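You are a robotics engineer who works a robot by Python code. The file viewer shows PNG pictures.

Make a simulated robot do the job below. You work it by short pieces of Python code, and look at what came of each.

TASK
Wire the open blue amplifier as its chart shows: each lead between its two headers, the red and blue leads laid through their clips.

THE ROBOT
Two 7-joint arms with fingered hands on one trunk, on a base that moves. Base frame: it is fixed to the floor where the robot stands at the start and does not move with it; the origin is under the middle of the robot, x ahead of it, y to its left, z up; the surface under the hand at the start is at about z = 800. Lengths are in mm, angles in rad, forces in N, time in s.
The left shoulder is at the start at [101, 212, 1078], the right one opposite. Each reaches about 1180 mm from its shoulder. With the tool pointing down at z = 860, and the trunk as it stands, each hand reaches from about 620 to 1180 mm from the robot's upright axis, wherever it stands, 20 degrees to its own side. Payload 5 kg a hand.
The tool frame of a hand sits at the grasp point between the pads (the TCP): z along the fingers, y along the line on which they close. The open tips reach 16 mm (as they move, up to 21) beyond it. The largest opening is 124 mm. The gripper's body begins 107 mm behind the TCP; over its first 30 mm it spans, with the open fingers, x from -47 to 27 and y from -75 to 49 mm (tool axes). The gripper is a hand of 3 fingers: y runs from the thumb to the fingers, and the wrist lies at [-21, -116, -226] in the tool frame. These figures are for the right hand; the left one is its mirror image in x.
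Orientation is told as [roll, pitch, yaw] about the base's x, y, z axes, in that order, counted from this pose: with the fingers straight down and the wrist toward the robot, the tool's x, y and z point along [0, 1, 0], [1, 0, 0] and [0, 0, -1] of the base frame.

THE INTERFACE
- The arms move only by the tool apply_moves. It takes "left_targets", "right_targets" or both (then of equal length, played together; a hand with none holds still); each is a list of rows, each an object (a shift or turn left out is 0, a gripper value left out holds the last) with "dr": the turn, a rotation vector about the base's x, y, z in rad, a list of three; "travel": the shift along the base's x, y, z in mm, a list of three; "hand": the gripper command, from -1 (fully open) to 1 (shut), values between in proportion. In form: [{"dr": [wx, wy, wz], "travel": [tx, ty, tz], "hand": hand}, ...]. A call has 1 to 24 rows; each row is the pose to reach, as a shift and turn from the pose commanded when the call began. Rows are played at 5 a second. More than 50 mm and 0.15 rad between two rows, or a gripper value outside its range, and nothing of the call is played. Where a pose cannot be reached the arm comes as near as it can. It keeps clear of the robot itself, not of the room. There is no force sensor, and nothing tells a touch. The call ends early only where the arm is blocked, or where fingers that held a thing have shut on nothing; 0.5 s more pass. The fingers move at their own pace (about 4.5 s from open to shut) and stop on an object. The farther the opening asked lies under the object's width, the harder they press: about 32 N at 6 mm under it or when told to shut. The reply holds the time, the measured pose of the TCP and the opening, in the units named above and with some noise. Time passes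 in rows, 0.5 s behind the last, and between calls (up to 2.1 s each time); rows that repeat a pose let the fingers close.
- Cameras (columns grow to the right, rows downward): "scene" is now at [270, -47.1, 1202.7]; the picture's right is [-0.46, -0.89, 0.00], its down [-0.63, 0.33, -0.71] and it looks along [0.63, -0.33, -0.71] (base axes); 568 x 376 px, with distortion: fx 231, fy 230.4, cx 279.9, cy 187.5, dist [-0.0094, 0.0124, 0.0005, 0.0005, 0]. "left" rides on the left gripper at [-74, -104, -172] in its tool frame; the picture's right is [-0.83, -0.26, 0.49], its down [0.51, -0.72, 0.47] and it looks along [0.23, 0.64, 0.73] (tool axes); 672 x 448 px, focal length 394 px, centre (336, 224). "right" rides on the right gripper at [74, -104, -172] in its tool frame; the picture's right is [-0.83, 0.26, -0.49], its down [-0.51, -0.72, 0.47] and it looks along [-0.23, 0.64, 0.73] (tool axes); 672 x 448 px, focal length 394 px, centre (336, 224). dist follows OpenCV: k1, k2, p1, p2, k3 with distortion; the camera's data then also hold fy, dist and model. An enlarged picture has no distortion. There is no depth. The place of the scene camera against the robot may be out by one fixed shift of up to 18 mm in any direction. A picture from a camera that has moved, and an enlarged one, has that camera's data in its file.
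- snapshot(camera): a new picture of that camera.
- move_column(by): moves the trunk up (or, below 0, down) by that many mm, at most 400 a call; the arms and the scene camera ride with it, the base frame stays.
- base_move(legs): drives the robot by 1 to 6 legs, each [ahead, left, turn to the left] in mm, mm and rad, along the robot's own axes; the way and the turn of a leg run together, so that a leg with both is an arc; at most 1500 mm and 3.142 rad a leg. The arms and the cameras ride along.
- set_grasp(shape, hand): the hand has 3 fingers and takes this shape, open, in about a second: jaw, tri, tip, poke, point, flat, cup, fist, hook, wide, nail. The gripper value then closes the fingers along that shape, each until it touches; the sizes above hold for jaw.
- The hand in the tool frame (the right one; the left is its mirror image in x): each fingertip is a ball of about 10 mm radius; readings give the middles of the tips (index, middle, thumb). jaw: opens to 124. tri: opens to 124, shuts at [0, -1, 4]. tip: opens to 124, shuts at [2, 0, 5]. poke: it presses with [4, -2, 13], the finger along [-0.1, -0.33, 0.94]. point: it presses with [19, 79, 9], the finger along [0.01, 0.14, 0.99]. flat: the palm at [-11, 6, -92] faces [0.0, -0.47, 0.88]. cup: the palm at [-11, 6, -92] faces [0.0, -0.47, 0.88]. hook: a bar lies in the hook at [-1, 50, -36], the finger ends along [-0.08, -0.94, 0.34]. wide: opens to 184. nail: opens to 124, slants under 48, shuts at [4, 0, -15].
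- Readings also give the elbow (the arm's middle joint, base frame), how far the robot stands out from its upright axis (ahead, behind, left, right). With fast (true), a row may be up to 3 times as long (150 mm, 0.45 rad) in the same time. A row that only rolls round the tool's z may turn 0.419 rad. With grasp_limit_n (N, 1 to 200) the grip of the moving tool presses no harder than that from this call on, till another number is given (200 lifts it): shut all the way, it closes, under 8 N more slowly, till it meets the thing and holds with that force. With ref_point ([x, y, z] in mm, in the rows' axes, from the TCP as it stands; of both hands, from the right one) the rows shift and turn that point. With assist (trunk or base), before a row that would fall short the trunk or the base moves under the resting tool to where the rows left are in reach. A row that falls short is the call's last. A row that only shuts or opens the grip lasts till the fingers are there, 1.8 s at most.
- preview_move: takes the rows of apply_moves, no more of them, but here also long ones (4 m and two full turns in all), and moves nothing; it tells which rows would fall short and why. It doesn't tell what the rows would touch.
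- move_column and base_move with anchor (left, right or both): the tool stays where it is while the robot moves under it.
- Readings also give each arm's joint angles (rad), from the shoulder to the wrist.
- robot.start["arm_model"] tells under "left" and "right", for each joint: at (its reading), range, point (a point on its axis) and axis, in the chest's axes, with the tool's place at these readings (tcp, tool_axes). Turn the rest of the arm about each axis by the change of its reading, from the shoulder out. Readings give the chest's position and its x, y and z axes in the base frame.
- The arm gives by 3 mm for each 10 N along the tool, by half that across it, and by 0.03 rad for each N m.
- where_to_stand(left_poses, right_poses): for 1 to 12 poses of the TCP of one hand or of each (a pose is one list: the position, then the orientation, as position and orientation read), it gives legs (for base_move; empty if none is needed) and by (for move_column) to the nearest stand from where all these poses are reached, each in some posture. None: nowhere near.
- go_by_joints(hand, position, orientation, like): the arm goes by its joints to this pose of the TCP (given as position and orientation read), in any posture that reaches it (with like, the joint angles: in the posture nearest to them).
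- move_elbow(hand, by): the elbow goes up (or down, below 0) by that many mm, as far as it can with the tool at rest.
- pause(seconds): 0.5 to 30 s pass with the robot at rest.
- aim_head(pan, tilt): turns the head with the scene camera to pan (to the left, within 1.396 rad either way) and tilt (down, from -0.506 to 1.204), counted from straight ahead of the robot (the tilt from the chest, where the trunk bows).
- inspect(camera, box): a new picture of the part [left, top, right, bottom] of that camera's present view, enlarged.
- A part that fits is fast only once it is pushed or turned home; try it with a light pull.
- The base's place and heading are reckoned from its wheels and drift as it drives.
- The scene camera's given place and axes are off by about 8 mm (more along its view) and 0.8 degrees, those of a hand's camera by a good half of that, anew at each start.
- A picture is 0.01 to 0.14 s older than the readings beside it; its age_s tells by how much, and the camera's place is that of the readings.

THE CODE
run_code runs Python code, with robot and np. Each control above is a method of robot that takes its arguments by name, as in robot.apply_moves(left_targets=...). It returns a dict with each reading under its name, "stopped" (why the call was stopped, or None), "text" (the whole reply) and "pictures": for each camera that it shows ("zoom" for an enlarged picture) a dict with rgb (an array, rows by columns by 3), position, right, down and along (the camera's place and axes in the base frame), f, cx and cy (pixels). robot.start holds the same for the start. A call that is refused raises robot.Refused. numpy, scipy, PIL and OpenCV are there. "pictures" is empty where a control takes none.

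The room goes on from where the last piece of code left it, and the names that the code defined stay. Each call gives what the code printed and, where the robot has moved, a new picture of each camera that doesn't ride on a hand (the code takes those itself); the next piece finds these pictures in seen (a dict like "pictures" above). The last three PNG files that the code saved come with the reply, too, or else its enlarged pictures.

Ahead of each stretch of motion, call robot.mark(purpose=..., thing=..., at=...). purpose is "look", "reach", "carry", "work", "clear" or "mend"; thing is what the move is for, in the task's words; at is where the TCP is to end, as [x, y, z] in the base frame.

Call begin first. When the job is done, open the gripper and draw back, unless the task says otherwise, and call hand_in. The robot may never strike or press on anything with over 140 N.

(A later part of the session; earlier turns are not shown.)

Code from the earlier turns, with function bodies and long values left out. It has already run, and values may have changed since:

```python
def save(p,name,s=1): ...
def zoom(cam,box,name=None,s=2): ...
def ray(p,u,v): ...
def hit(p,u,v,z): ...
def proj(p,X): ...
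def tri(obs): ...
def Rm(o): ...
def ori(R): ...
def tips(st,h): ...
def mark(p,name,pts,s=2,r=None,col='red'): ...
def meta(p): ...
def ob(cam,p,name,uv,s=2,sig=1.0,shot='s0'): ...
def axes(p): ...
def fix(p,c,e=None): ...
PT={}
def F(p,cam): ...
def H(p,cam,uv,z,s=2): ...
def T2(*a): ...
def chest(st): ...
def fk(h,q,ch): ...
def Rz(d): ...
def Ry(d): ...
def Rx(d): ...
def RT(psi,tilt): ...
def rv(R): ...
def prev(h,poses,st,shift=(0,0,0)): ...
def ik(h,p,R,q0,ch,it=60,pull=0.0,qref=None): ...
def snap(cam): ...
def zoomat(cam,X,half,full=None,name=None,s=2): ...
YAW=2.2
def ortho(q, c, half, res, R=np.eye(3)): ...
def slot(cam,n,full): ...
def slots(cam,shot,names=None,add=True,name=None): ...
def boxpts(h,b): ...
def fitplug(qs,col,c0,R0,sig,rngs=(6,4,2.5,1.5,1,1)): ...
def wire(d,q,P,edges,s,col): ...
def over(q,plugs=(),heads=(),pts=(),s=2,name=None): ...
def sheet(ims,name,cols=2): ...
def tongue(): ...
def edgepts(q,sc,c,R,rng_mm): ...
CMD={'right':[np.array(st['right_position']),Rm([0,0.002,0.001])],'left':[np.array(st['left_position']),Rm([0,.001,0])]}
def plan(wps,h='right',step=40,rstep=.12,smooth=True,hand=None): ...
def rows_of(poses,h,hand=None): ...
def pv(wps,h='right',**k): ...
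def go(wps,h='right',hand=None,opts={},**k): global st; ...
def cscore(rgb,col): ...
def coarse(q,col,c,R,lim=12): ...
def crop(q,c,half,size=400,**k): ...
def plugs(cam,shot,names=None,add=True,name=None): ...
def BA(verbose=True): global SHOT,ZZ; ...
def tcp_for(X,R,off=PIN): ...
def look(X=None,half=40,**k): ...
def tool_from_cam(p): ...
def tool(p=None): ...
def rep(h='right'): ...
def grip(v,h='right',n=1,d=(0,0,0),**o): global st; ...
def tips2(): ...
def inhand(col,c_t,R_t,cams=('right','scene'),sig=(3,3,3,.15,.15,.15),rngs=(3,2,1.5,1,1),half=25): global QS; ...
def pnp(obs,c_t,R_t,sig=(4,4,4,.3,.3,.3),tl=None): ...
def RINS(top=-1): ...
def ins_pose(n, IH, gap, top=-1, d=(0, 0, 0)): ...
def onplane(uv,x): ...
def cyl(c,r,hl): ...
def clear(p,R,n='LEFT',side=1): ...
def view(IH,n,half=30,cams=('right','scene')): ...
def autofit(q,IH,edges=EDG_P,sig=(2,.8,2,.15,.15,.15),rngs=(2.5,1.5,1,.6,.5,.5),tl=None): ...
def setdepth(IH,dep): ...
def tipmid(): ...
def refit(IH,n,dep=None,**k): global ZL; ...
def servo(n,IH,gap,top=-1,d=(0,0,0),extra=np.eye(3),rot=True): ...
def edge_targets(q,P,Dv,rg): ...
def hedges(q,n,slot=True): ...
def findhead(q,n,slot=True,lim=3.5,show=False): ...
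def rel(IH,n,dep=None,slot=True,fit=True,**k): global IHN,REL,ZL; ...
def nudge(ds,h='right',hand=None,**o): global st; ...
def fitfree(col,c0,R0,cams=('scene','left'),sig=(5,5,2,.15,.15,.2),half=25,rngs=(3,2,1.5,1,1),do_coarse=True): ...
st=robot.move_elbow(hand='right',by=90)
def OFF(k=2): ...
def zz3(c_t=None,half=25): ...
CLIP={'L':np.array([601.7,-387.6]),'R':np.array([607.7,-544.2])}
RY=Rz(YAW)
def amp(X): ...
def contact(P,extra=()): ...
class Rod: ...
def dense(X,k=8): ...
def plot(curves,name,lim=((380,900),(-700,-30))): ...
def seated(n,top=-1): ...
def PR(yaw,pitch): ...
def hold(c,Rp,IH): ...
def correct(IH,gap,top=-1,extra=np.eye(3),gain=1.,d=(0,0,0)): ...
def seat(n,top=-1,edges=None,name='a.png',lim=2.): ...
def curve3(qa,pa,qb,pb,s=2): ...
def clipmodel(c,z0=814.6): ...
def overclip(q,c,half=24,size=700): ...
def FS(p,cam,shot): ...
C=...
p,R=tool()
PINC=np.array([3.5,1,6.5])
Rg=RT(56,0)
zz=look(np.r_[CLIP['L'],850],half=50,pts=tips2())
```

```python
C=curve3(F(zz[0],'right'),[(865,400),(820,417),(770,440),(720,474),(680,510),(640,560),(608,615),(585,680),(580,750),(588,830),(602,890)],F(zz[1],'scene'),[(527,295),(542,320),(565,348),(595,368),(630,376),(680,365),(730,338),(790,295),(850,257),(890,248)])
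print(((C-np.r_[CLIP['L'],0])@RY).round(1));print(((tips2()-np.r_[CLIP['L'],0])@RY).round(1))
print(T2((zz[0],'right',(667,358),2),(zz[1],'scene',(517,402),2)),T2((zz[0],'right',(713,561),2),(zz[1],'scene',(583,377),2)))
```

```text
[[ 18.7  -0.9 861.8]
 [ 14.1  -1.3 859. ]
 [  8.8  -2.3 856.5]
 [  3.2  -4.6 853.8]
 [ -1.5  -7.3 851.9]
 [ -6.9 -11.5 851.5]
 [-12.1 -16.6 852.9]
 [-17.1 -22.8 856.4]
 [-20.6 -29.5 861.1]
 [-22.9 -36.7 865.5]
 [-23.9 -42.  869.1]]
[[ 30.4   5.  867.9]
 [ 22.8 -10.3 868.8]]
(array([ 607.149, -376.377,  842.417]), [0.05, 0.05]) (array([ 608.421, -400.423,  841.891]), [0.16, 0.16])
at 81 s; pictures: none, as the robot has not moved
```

```python
def about(X,dR,shift):
    p,R=CMD['right'];pt=p+OFF();return X+dR@(pt-X)+shift-OFF(),dR@R
X=np.r_[CLIP['L'],852.5]+RY@[0,-6.4,0]
pc,Rc=about(X,Rz(-26),RY@[0,8,-15])
go([(pc+[0,0,8],Rc,8),(pc,Rc,6)],smooth=False)
zz=look(np.r_[CLIP['L'],838],half=32)
```

```text
t 82.3 pos [629.0, -396.0, 857.0] err [-1.7 -1.  -1.1] cam err [-1.1 -1.7  0.2] [0.17 0.07 0.52] w 0.0 tips [[4.8, 9.1, 6.1], [2.0, -7.7, 5.2]] 
  q [1.759, 1.361, -1.426, 1.67, 1.674, -0.771, -0.312] elb [117.9, -572.6, 1165.9]
at 82 s; pictures: scene, a.png, b.png
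```

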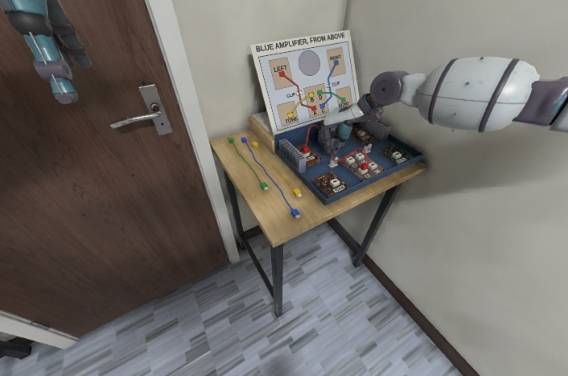

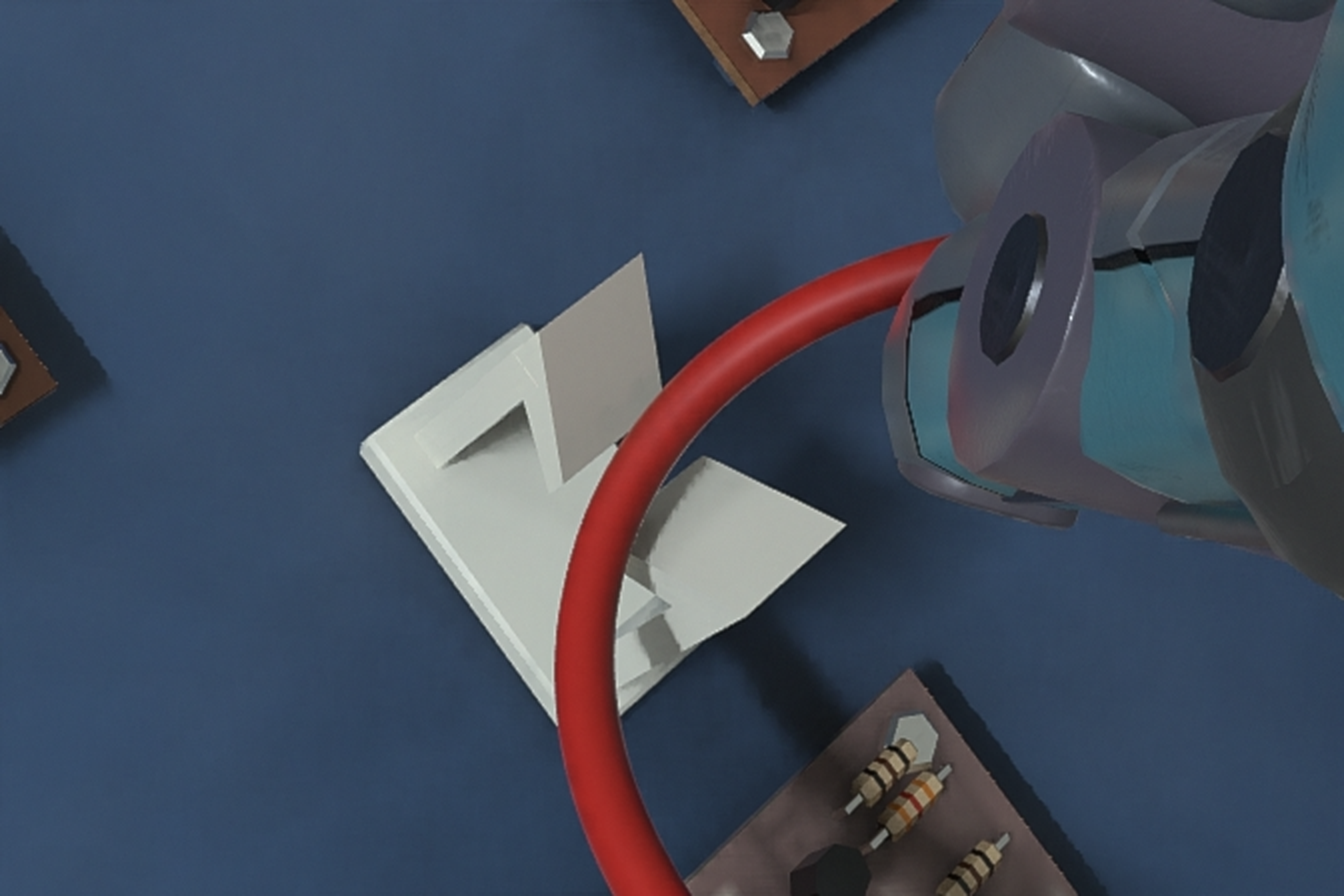

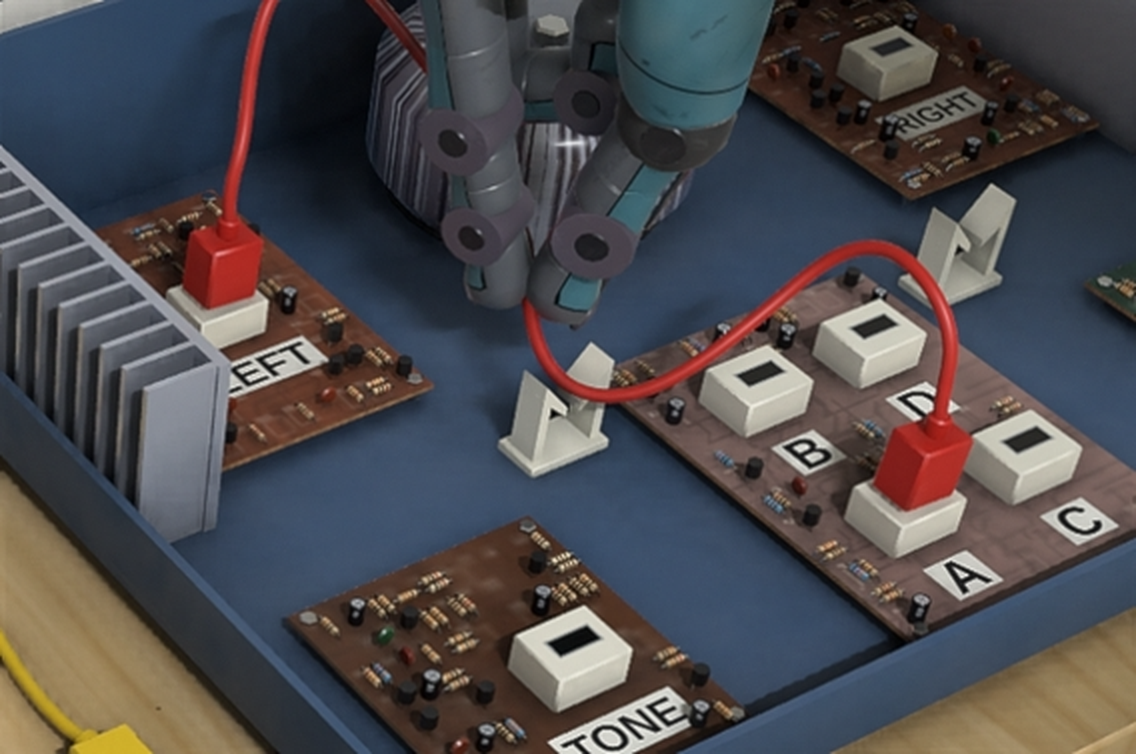

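```python
def clippt(k,x,y,z): return np.r_[CLIP[k],z]+RY@[x,y,0]
def snapto(q,X,uv,s=2):
    o,d=ray(q,uv[0]/s,uv[1]/s);q=dict(q);q['position']=q['position']+X-(o+d*((X-o)@d));return q
qa=snapto(F(zz[0],'right'),clippt('L',5,12,842.3),(642,252));qb=snapto(F(zz[1],'scene'),clippt('L',5,12,842.3),(526,371))
C=curve3(qa,[(900,272),(830,298),(760,338),(700,392),(650,455),(612,525),(590,600),(585,680),(595,760),(620,840)],qb,[(528,300),(533,330),(545,360),(565,383),(590,393),(615,397),(660,387),(710,356),(760,317),(820,268)])
print(((C-np.r_[CLIP['L'],0])@RY).round(1));print(((tips2()-np.r_[CLIP['L'],0])@RY).round(1))
```

```text
[[ 19.1  -0.6 845.8]
 [ 14.4   1.1 843.7]
 [  9.4   1.9 840.7]
 [  4.2   1.5 838.6]
 [ -0.9   0.2 836.8]
 [ -6.4  -1.9 837.1]
 [-11.1  -4.9 837.8]
 [-15.5  -8.6 840. ]
 [-19.3 -12.8 842.8]
 [-23.  -17.1 847.6]]
[[ 32.6  -0.2 852.1]
 [ 19.1 -10.6 853. ]]
at 82 s; pictures: none, as the robot has not moved
```

```python
pc,Rc=about(clippt('L',0,0,837),Rz(-9),RY@[1.5,1,-15])
robot.mark(purpose='work',thing='red lead, cord into its clip',at=pc.tolist())
go([(pc+[0,0,11],Rc,5),(pc,Rc,4)],smooth=False)
zz=look(np.r_[CLIP['L'],832],half=28)
```

```text
t 83.7 pos [628.6, -399.2, 841.7] err [-2.  -1.2 -1.4] cam err [-1.  -0.6  0.2] [0.14 0.11 0.54] w 0.0 tips [[4.8, 9.1, 6.1], [0.9, -7.9, 4.6]] 
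  q [1.738, 1.368, -1.442, 1.709, 1.499, -0.721, -0.042] elb [111.2, -574.2, 1159.9]
at 84 s; pictures: scene, a.png, b.png
```

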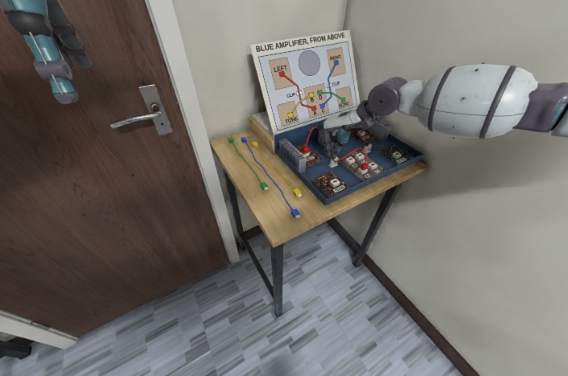

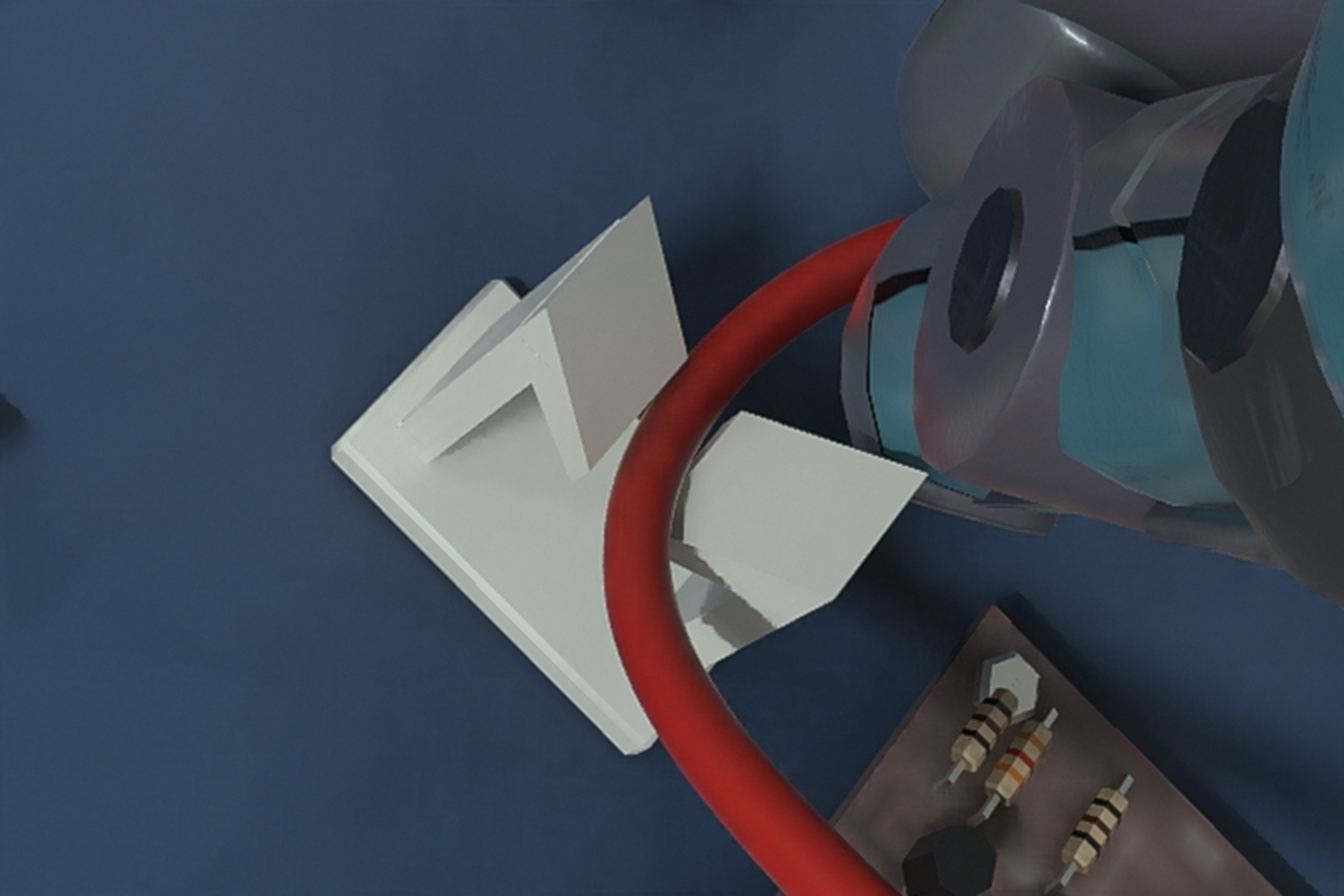

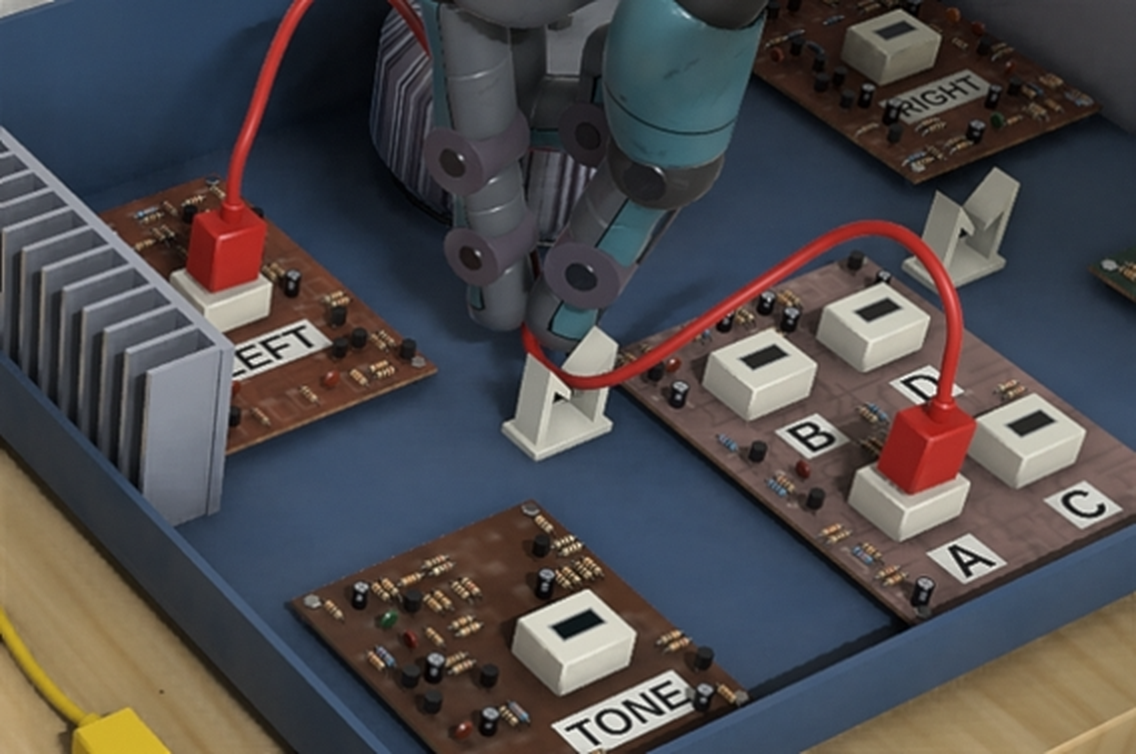

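```python
qa=snapto(F(zz[0],'right'),clippt('L',5,12,842.3),(649,196));qb=snapto(F(zz[1],'scene'),clippt('L',5,12,842.3),(530,353))
C=curve3(qa,[(860,268),(810,293),(760,330),(710,380),(670,435),(645,495),(636,560),(645,630),(680,700),(730,775),(800,850)],qb,[(527,326),(530,342),(545,361),(562,376),(585,383),(615,377),(660,353),(720,315),(790,265),(860,230)])
print(((C-np.r_[CLIP['L'],0])@RY).round(1));print(((tips2()-np.r_[CLIP['L'],0])@RY).round(1))
print((hit(qa,997/2,605/2,818)-np.r_[CLIP['L'],0])@RY)
crop(qb,clippt('L',5,0,833),30,900).save('a.png')
```

```text
[[ 19.4  -2.4 830.2]
 [ 14.9  -0.8 831.1]
 [ 10.3   0.1 831.1]
 [  5.2   0.4 831.3]
 [  0.4   0.1 831.9]
 [ -4.1  -1.  833. ]
 [ -9.   -2.7 836.4]
 [-13.3  -5.2 840. ]
 [-17.5  -8.3 846. ]
 [-20.  -12.3 849.8]
 [-21.9 -16.9 853.7]]
[[ 33.6  -3.2 837.2]
 [ 18.9 -12.5 838.7]]
[ 15.87  -26.549 818.   ]
at 84 s; pictures: a.png
```

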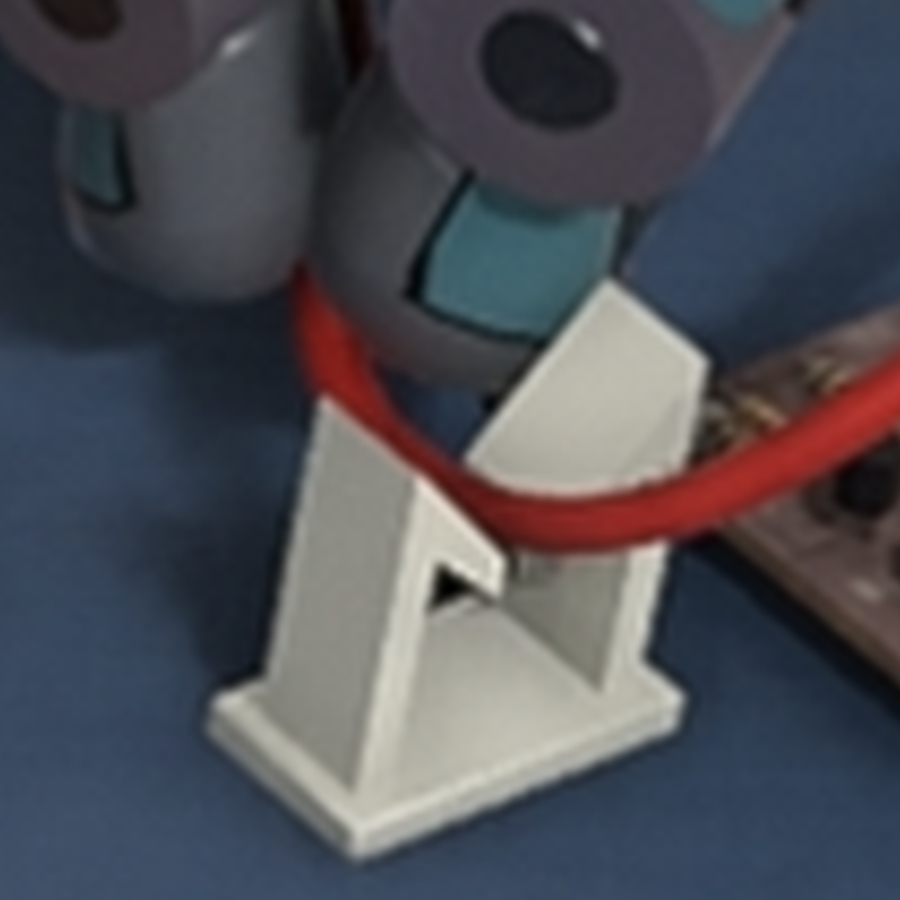

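```python
C_now=C.copy()
C_free=np.array([[530.4,-443.8,878.7],[540.2,-435.2,889.4],[558.7,-409.7,895.6],[569.9,-374.7,893.4],[587,-341.1,893.8],[599.7,-308.7,905.3],[607.4,-297.4,910.6]])
out=[];RR={}
for Lg,gj,N in ((55,.7,20),(65,.7,20),(75,.7,20),(85,.7,20),(65,.1,20),(75,.1,20)):
    r_=Rod(402,Lg,N,gj);r_.solve((PT['redN'],Rz(182.2)),(PT['redF']+[5,0,0],Rz(2.2)))
    r_.to((np.array([551,-152,986.]),RINS()),(np.array([842,-90,808.]),Rz(30)),4);a=seated('LEFT')
    r_.to(a,(np.array([855,-51,807.4]),Rz(80.7)),4)
    for b in [((690,-130,930),PR(120,35)),((540,-310,935),PR(170,80)),seated('A')]: r_.to(a,b,4)
    print(Lg,gj,np.linalg.norm(dense(r_.X)[None]-C_free[:,None],axis=2).min(1).round(),np.degrees(r_.th[:,0].sum()).round());out.append(r_.X.copy());RR[Lg,gj]=r_
plot(out+[C_free],'a.png')
```

```text
55 0.7 [ 9. 17. 29. 40. 59. 79. 70.] 102.0
65 0.7 [ 7. 13. 24. 32. 51. 73. 67.] 116.0
75 0.7 [ 5. 11. 22. 29. 47. 61. 52.] 141.0
85 0.7 [ 10.  24.  56.  90. 101.  95.  93.] 199.0
65 0.1 [ 7. 14. 27. 35. 52. 72. 67.] 132.0
75 0.1 [ 8. 19. 42. 57. 69. 41. 33.] 225.0
at 84 s; pictures: a.png
```

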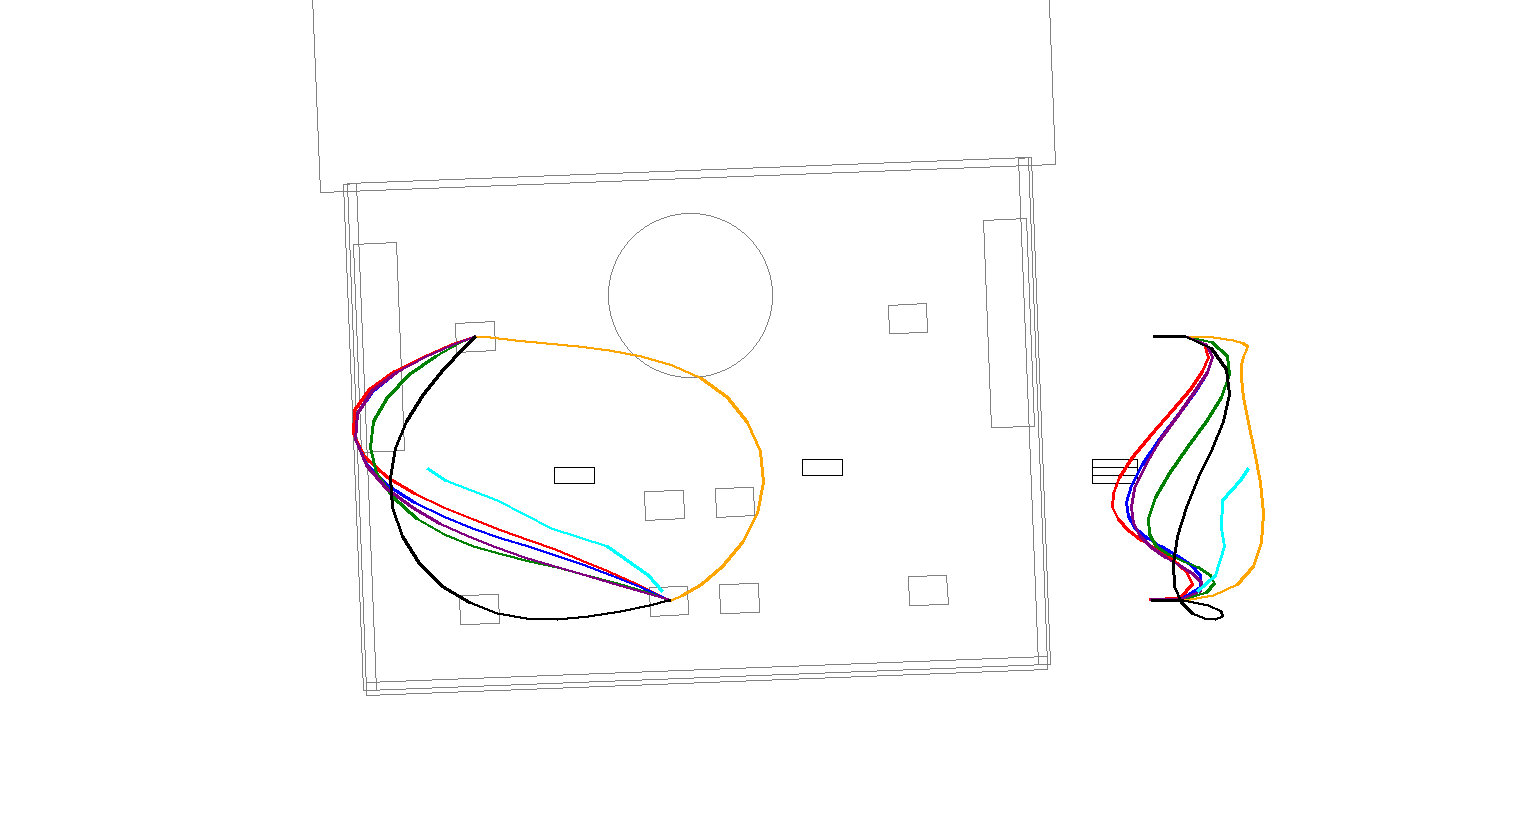

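```python
nudge([RY@[0,1,-3],RY@[0,2,-6],RY@[-.5,3,-9],RY@[-.5,3,-11]],hand=1,grasp_limit_n=25)
zz=look(np.r_[CLIP['L'],830],half=28);crop(F(zz[1],'scene'),clippt('L',0,0,833),36,900).save('b.png')
```

```text
t 85.0 pos [629.5, -396.0, 832.5] err [-0.5 -0.9  0.4] cam err [-0.  -1.   0.8] [0.21 0.22 0.43] w 0.0 tips [[2.6, 8.3, 6.7], [-0.4, -8.3, 5.3]] 
  q [1.724, 1.363, -1.443, 1.707, 1.489, -0.707, -0.035] elb [112.5, -574.4, 1157.7]
at 85 s; pictures: scene, a.png, b.png
```

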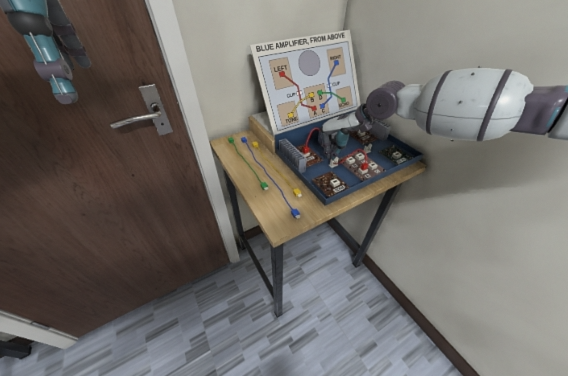

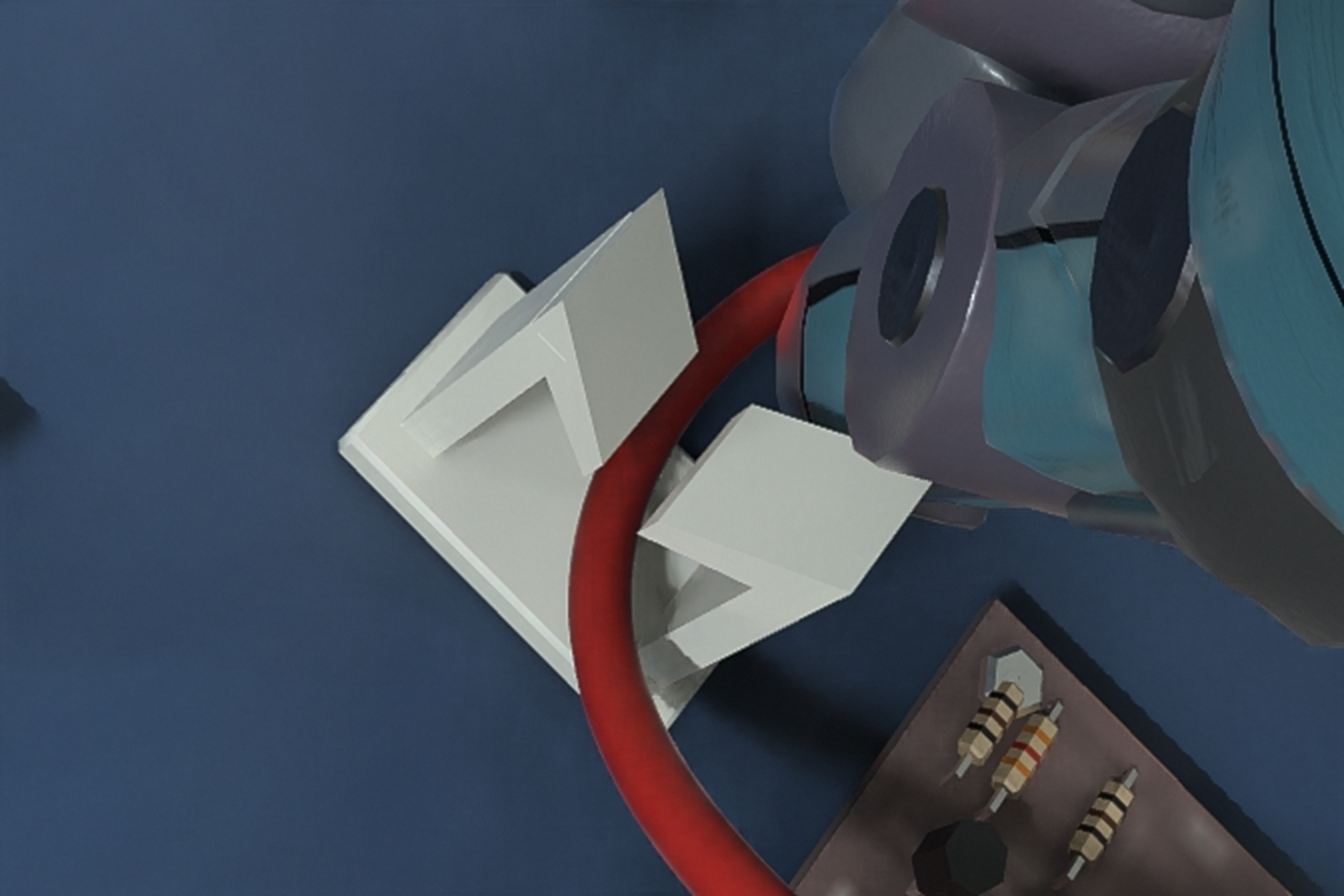

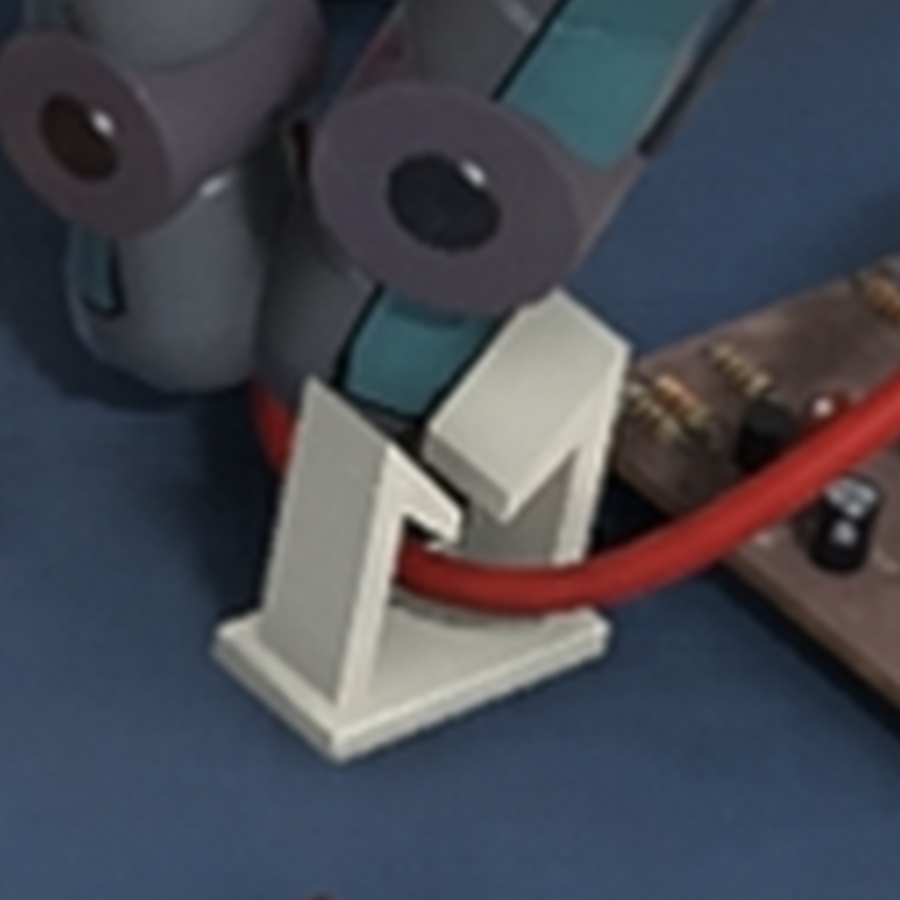

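```python
PINC=np.array([1.5,0,6]);Rg=RT(62,0);pc=tcp_for(clippt('L',28,4,831),Rg,PINC)-OFF()
go([(pc,Rg,6)],smooth=False)
z=zoomat('right',clippt('L',0,0,830),28);i1=crop(F(z,'right'),clippt('L',0,0,830),28,600)
robot.mark(purpose='clear',thing='red lead, cord in its clip',at=(pc+[-6,0,60]).tolist())
grip(.72,grasp_limit_n=200)
z=zoomat('right',clippt('L',0,0,830),28);i2=crop(F(z,'right'),clippt('L',0,0,830),28,600);sheet([i1,i2],'a.png')
zS=zoom('scene',[290,115,390,181],'b.png')
```

```text
t 86.7 pos [632.9, -385.9, 837.2] err [ 0.3 -2.3  0.2] cam err [ 0.1 -1.1  0.9] [-0.06 -0.15  0.51] w 0.0 tips [[2.6, 8.3, 6.7], [0.7, -8.0, 5.1]] 
  q [1.737, 1.246, -1.391, 1.461, 2.046, -1.028, -1.084] elb [164.9, -556.0, 1141.1]
t 88.0 pos [632.6, -386.1, 837.1] err [ 0.  -2.5  0.1] cam err [-0.2 -1.3  0.8] [-0.07 -0.05  0.38] w 17.8 tips [[2.1, 19.3, 5.8], [-0.2, -20.1, 2.3]] 
  q [1.738, 1.246, -1.391, 1.461, 2.044, -1.028, -1.08] elb [164.9, -556.0, 1141.1]
at 88 s; pictures: scene, a.png, b.png
```

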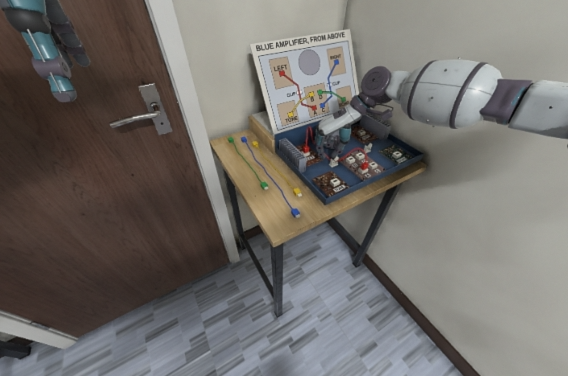

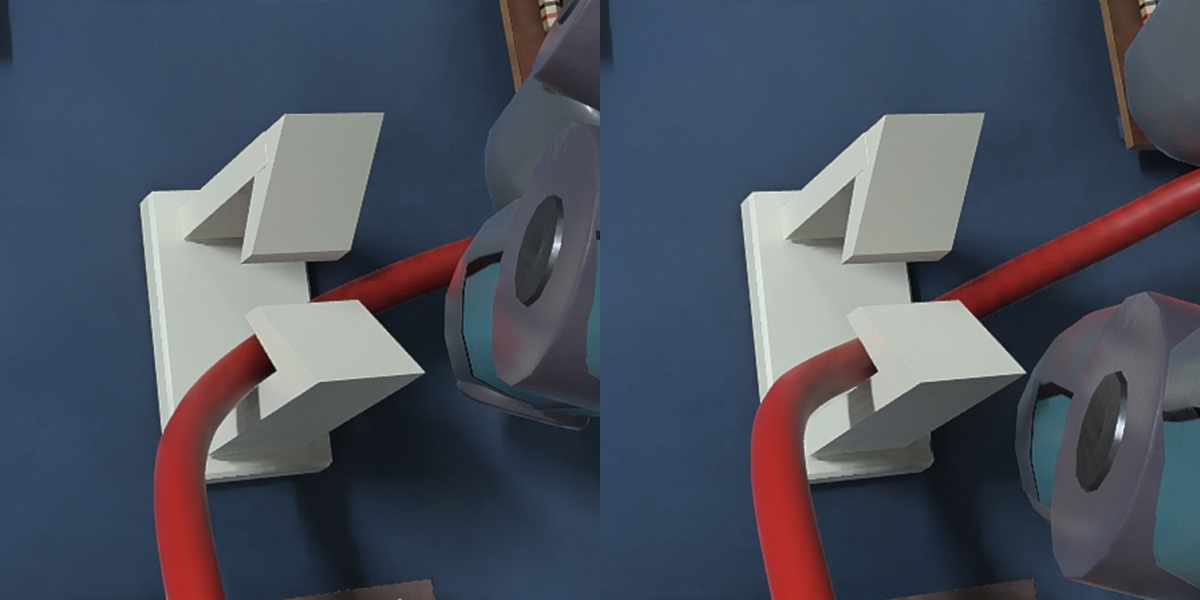

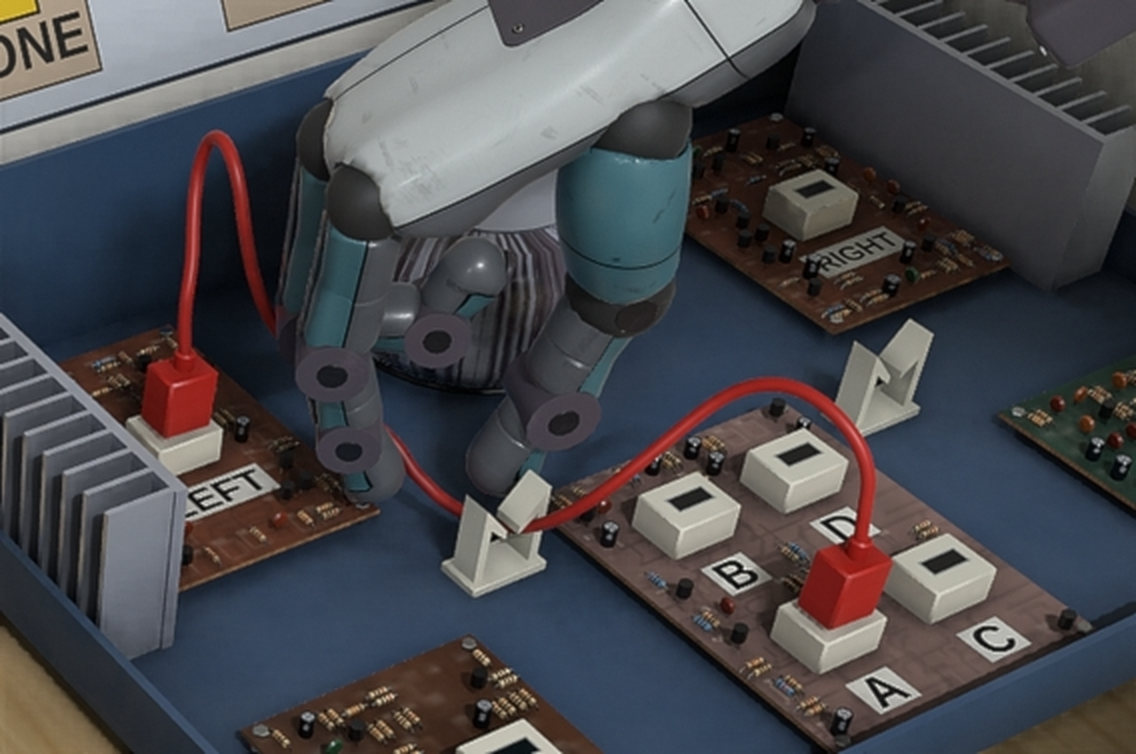

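```python
p,R=CMD['right']
go([(p+[-2,-3,30],R,12),(p+[-8,-3,85],R,25),((600,-370,1000),RT(35,-15),32)])
zS=zoom('scene',[290,115,390,181],'b.png')
def RP(az): # upright plug, its z (thickness) axis at azimuth az in the amplifier's axes
    x=np.array([0,0,-1.]);z=Rz(YAW+az)[:,0];return np.array([x,np.cross(z,x),z]).T
KL={'pickB':((487,-167,815),RT(-88,-45)),'pickG':((629,-135,815),RT(-88,-45)),'high':((510,-170,1210),RT(-88,45)),'hold':((600,-330,1050),RT(-88,45)),'C':((520,-492,845),RT(-88,45)),'ECHO':((525,-610,845),RT(-88,45)),'TONE':((513,-330,845),RT(-88,45))}
KR={'air':((570,-170,900),RT(2,-35)),'RIGHT':((700,-595,845),RT(2,-35)),'D':((584,-489,845),RT(92,-30)),'air2':((600,-170,900),RT(92,-30)),'clipR':((635,-544,832),RT(-88,0)),'clipR2':((635,-544,832),RT(60,0))}
c0,C0=chest(st);b0=np.r_[st['robot x, y, heading'][:2],0]
for sh,hd in [((0,0),0),((0,0),-15),((0,0),-25),((0,30),-25),((0,0),-35),((40,40),-35)]:
    ch=(b0+np.r_[sh,0]+Rz(hd)@(c0-b0),Rz(hd)@C0);o=[]
    for h,K,q0s in (('left',KL,([2,.3,-1.4,1.8,.4,-1.4,.2],[2.2,.1,-1.8,1.3,1.9,-1.3,-.2])),('right',KR,([1.5,.87,-.7,1.64,1.6,-1,-1.5],[1.2,.6,0,1.6,.1,-1.4,1.6],[1.6,.8,-.5,1.7,.8,-1.5,.4]))):
        for n,(p,R) in K.items():
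            ms=[m if e<.02 else -1 for q0 in q0s for q,e,m,P in [ik(h,np.array(p),R,q0,ch,it=50,pull=.2)]];o.append('%s %.2f'%(n,max(ms)))
    print(sh,hd,o)
```

```text
t 90.7 pos [601.0, -373.4, 1000.0] err [ 1.  -3.4  0. ] cam err [ 1.  -3.4 -1.1] [ 0.19 -0.08  0.18] w 17.5 tips [[2.1, 19.3, 5.8], [-0.2, -20.1, 2.3]] 
  q [1.901, 1.456, -1.316, 1.948, 1.414, -0.96, -0.168] elb [77.3, -583.3, 1191.3]
(0, 0) 0 ['pickB 0.48', 'pickG 0.27', 'high 0.51', 'hold 0.29', 'C -1.00', 'ECHO -1.00', 'TONE 0.29', 'air 0.20', 'RIGHT 0.97', 'D 0.72', 'air2 0.51', 'clipR 0.27', 'clipR2 0.61']
(0, 0) -15 ['pickB 0.72', 'pickG 0.50', 'high 0.37', 'hold 0.60', 'C 0.23', 'ECHO -1.00', 'TONE 0.56', 'air 0.26', 'RIGHT 0.93', 'D 0.67', 'air2 0.65', 'clipR 0.34', 'clipR2 0.56']
(0, 0) -25 ['pickB 0.79', 'pickG 0.55', 'high 0.27', 'hold 0.66', 'C 0.44', 'ECHO 0.17', 'TONE 0.60', 'air 0.30', 'RIGHT 0.95', 'D 0.64', 'air2 0.77', 'clipR 0.30', 'clipR2 0.53']
(0, 30) -25 ['pickB 0.79', 'pickG 0.56', 'high 0.33', 'hold 0.73', 'C 0.37', 'ECHO 0.08', 'TONE 0.67', 'air 0.32', 'RIGHT 0.95', 'D 0.61', 'air2 0.79', 'clipR 0.33', 'clipR2 0.46']
(0, 0) -35 ['pickB 0.84', 'pickG 0.61', 'high 0.19', 'hold 0.55', 'C 0.65', 'ECHO 0.40', 'TONE 0.49', 'air 0.35', 'RIGHT 0.71', 'D 0.62', 'air2 0.75', 'clipR 0.30', 'clipR2 0.19']
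(40, 40) -35 ['pickB 0.79', 'pickG 0.68', 'high 0.20', 'hold 0.57', 'C 0.55', 'ECHO 0.29', 'TONE 0.54', 'air 0.34', 'RIGHT 0.80', 'D 0.58', 'air2 0.80', 'clipR 0.30', 'clipR2 0.29']
at 91 s; pictures: scene, b.png
```

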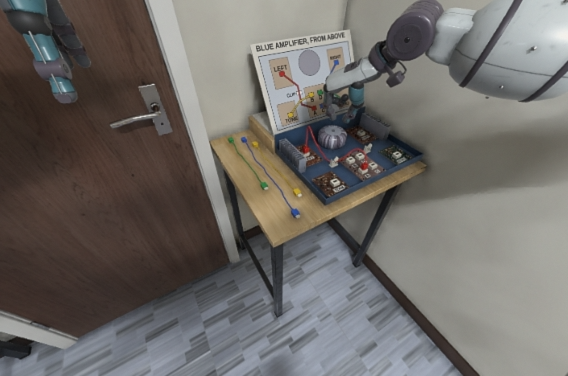

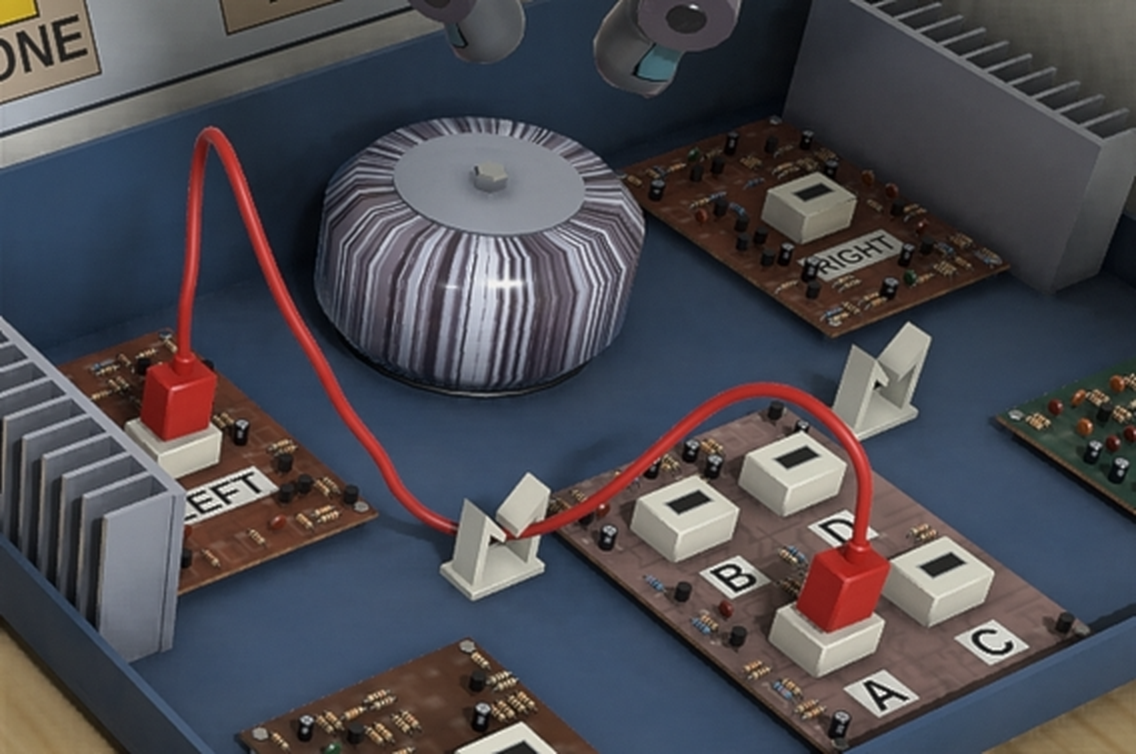

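```python
dd=np.mean([H(zS,'scene',b,842.3)-H(zS,'scene',a,842.3) for a,b in [((466,499),(852,344)),((528,473),(909,320)),((552,491),(933,336))]],0);print(dd,dd@RY);CLIP['R']=CLIP['L']+dd[:2];print(CLIP)
slots('scene','s5',['B','C','D','RIGHT','TONE','ECHO']);slots('right','s5',['B','C','D','RIGHT','TONE','ECHO'])
plugs('left','s5',['blueN','yelN','greenN','greenF','blueF','yelF'],name='a.png');plugs('scene','s5',['blueN','yelN','greenN','greenF','blueF','yelF'])
BA()
robot.mark(purpose='reach',thing='blue lead, near plug',at=[487,-167,815])
st=robot.base_move(legs=[[0,0,-.49]],anchor='right');print(st['stopped'])
st=robot.set_grasp(shape='tip',hand='left');print(st['text'])
```

```text
[   7.738 -156.994    0.   ] [   1.705 -157.176    0.   ]
{'L': array([ 602.518, -388.907]), 'R': array([ 610.256, -545.902])}
scene B ok 0.95 77.1 [-0.125  0.111]
scene C ok 0.96 77.7 [0.027 0.168]
scene D ok 0.96 76.9 [0.016 0.159]
scene RIGHT ok 0.94 77.2 [-0.401  0.349]
scene TONE ok 0.96 78.5 [-0.105  0.263]
scene ECHO ok 0.95 76.8 [-0.001  0.044]
right TONE ok 0.96 77.5 [ 0.378 -0.16 ]
  fit green 68 pts, med 0.07 x [0.12 0.06 0.  ] [-0.  -0.   3.9]
left greenF [ 924.774 -124.3    807.169] 2.2
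  fit blue 49 pts, med 0.07 x [-0.09  0.39  0.  ] [ 0.  -0.   0.4]
left blueF [ 902.851 -171.006  807.166] 0.3
  fit yel 67 pts, med 0.1 x [-0.03  0.21  0.  ] [-0.  -0.   1.5]
left yelF [ 850.249 -197.494  807.173] 3.2
  fit blue 39 pts, med 0.06 x [ 0.6   0.07 -0.  ] [0.  0.  0.3]
scene blueN [ 483.144 -167.404  807.166] -179.7
  fit yel 53 pts, med 0.11 x [ 0.55 -0.01  0.  ] [-0.   0.  -0.1]
scene yelN [ 551.556 -212.843  807.162] -176.2
  fit green 56 pts, med 0.12 x [-0.2   0.09 -0.  ] [0.  0.  0.6]
scene greenN [ 625.733 -135.263  807.166] -179.2
  fit green 69 pts, med 0.19 x [-0.05 -0.76 -0.  ] [-0.  -0.  -2.4]
scene greenF [ 923.748 -126.18   807.169] -0.3
  fit blue 61 pts, med 0.06 x [ 0.44  0.48 -0.  ] [ 0.  -0.  -0.2]
scene blueF [ 901.566 -172.479  807.166] 0.2
  fit yel 68 pts, med 0.11 x [ 0.6   0.47 -0.  ] [-0.  -0.   0.1]
scene yelF [ 849.737 -199.5    807.173] 3.3
rms 0.36 right [ 2.485 -1.6   -0.086] [ 7.277  7.952 -3.247] +- [0.752 0.77  0.852] epoch [1.118 0.238 0.17  0.092] {'head': np.float64(830.51), 'plugmid': np.float64(807.12), 'plugtop': np.float64(813.87), 'table': np.float64(800.12)} 0.63
None
t: 96.0
left_position: [527.9, -165.8, 1208.7]
left_orientation: [0.0, 0.003, -0.495]
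left_width: 116.3
left_shape: tip
left_fingertips: [[-0.3, 70.8, 3.1], [13.1, -4.0, -51.2], [0.2, -72.6, 2.0]]
left_joint angles: [1.984, 0.557, -0.883, 2.039, 1.068, -2.011, 1.143]
left_elbow: [557.6, 244.3, 1178.0]
right_position: [596.4, -376.8, 1000.0]
right_orientation: [-0.259, 0.003, 0.604]
right_width: 17.5
right_shape: tip
right_fingertips: [[2.1, 19.3, 5.8], [-13.0, -4.7, -56.6], [-0.2, -20.1, 2.3]]
right_joint angles: [1.995, 0.737, -1.388, 1.681, 1.389, -1.018, -0.227]
right_elbow: [69.2, -565.7, 1172.2]
trunk travel left (down, up): [-396.0, 167.0]
robot x, y, heading: [-88.0, 100.6, -0.5]
stands out: [874.0, 272.0, 533.0, 594.0]
chest position: [-34.9, 69.4, 1211.0]
chest axes: [[0.7618, -0.4129, -0.4993], [0.4765, 0.8792, 0.0], [0.4389, -0.2379, 0.8665]]
head pan, tilt: [-0.483, 0.785]
at 96 s; pictures: scene, a.png
```

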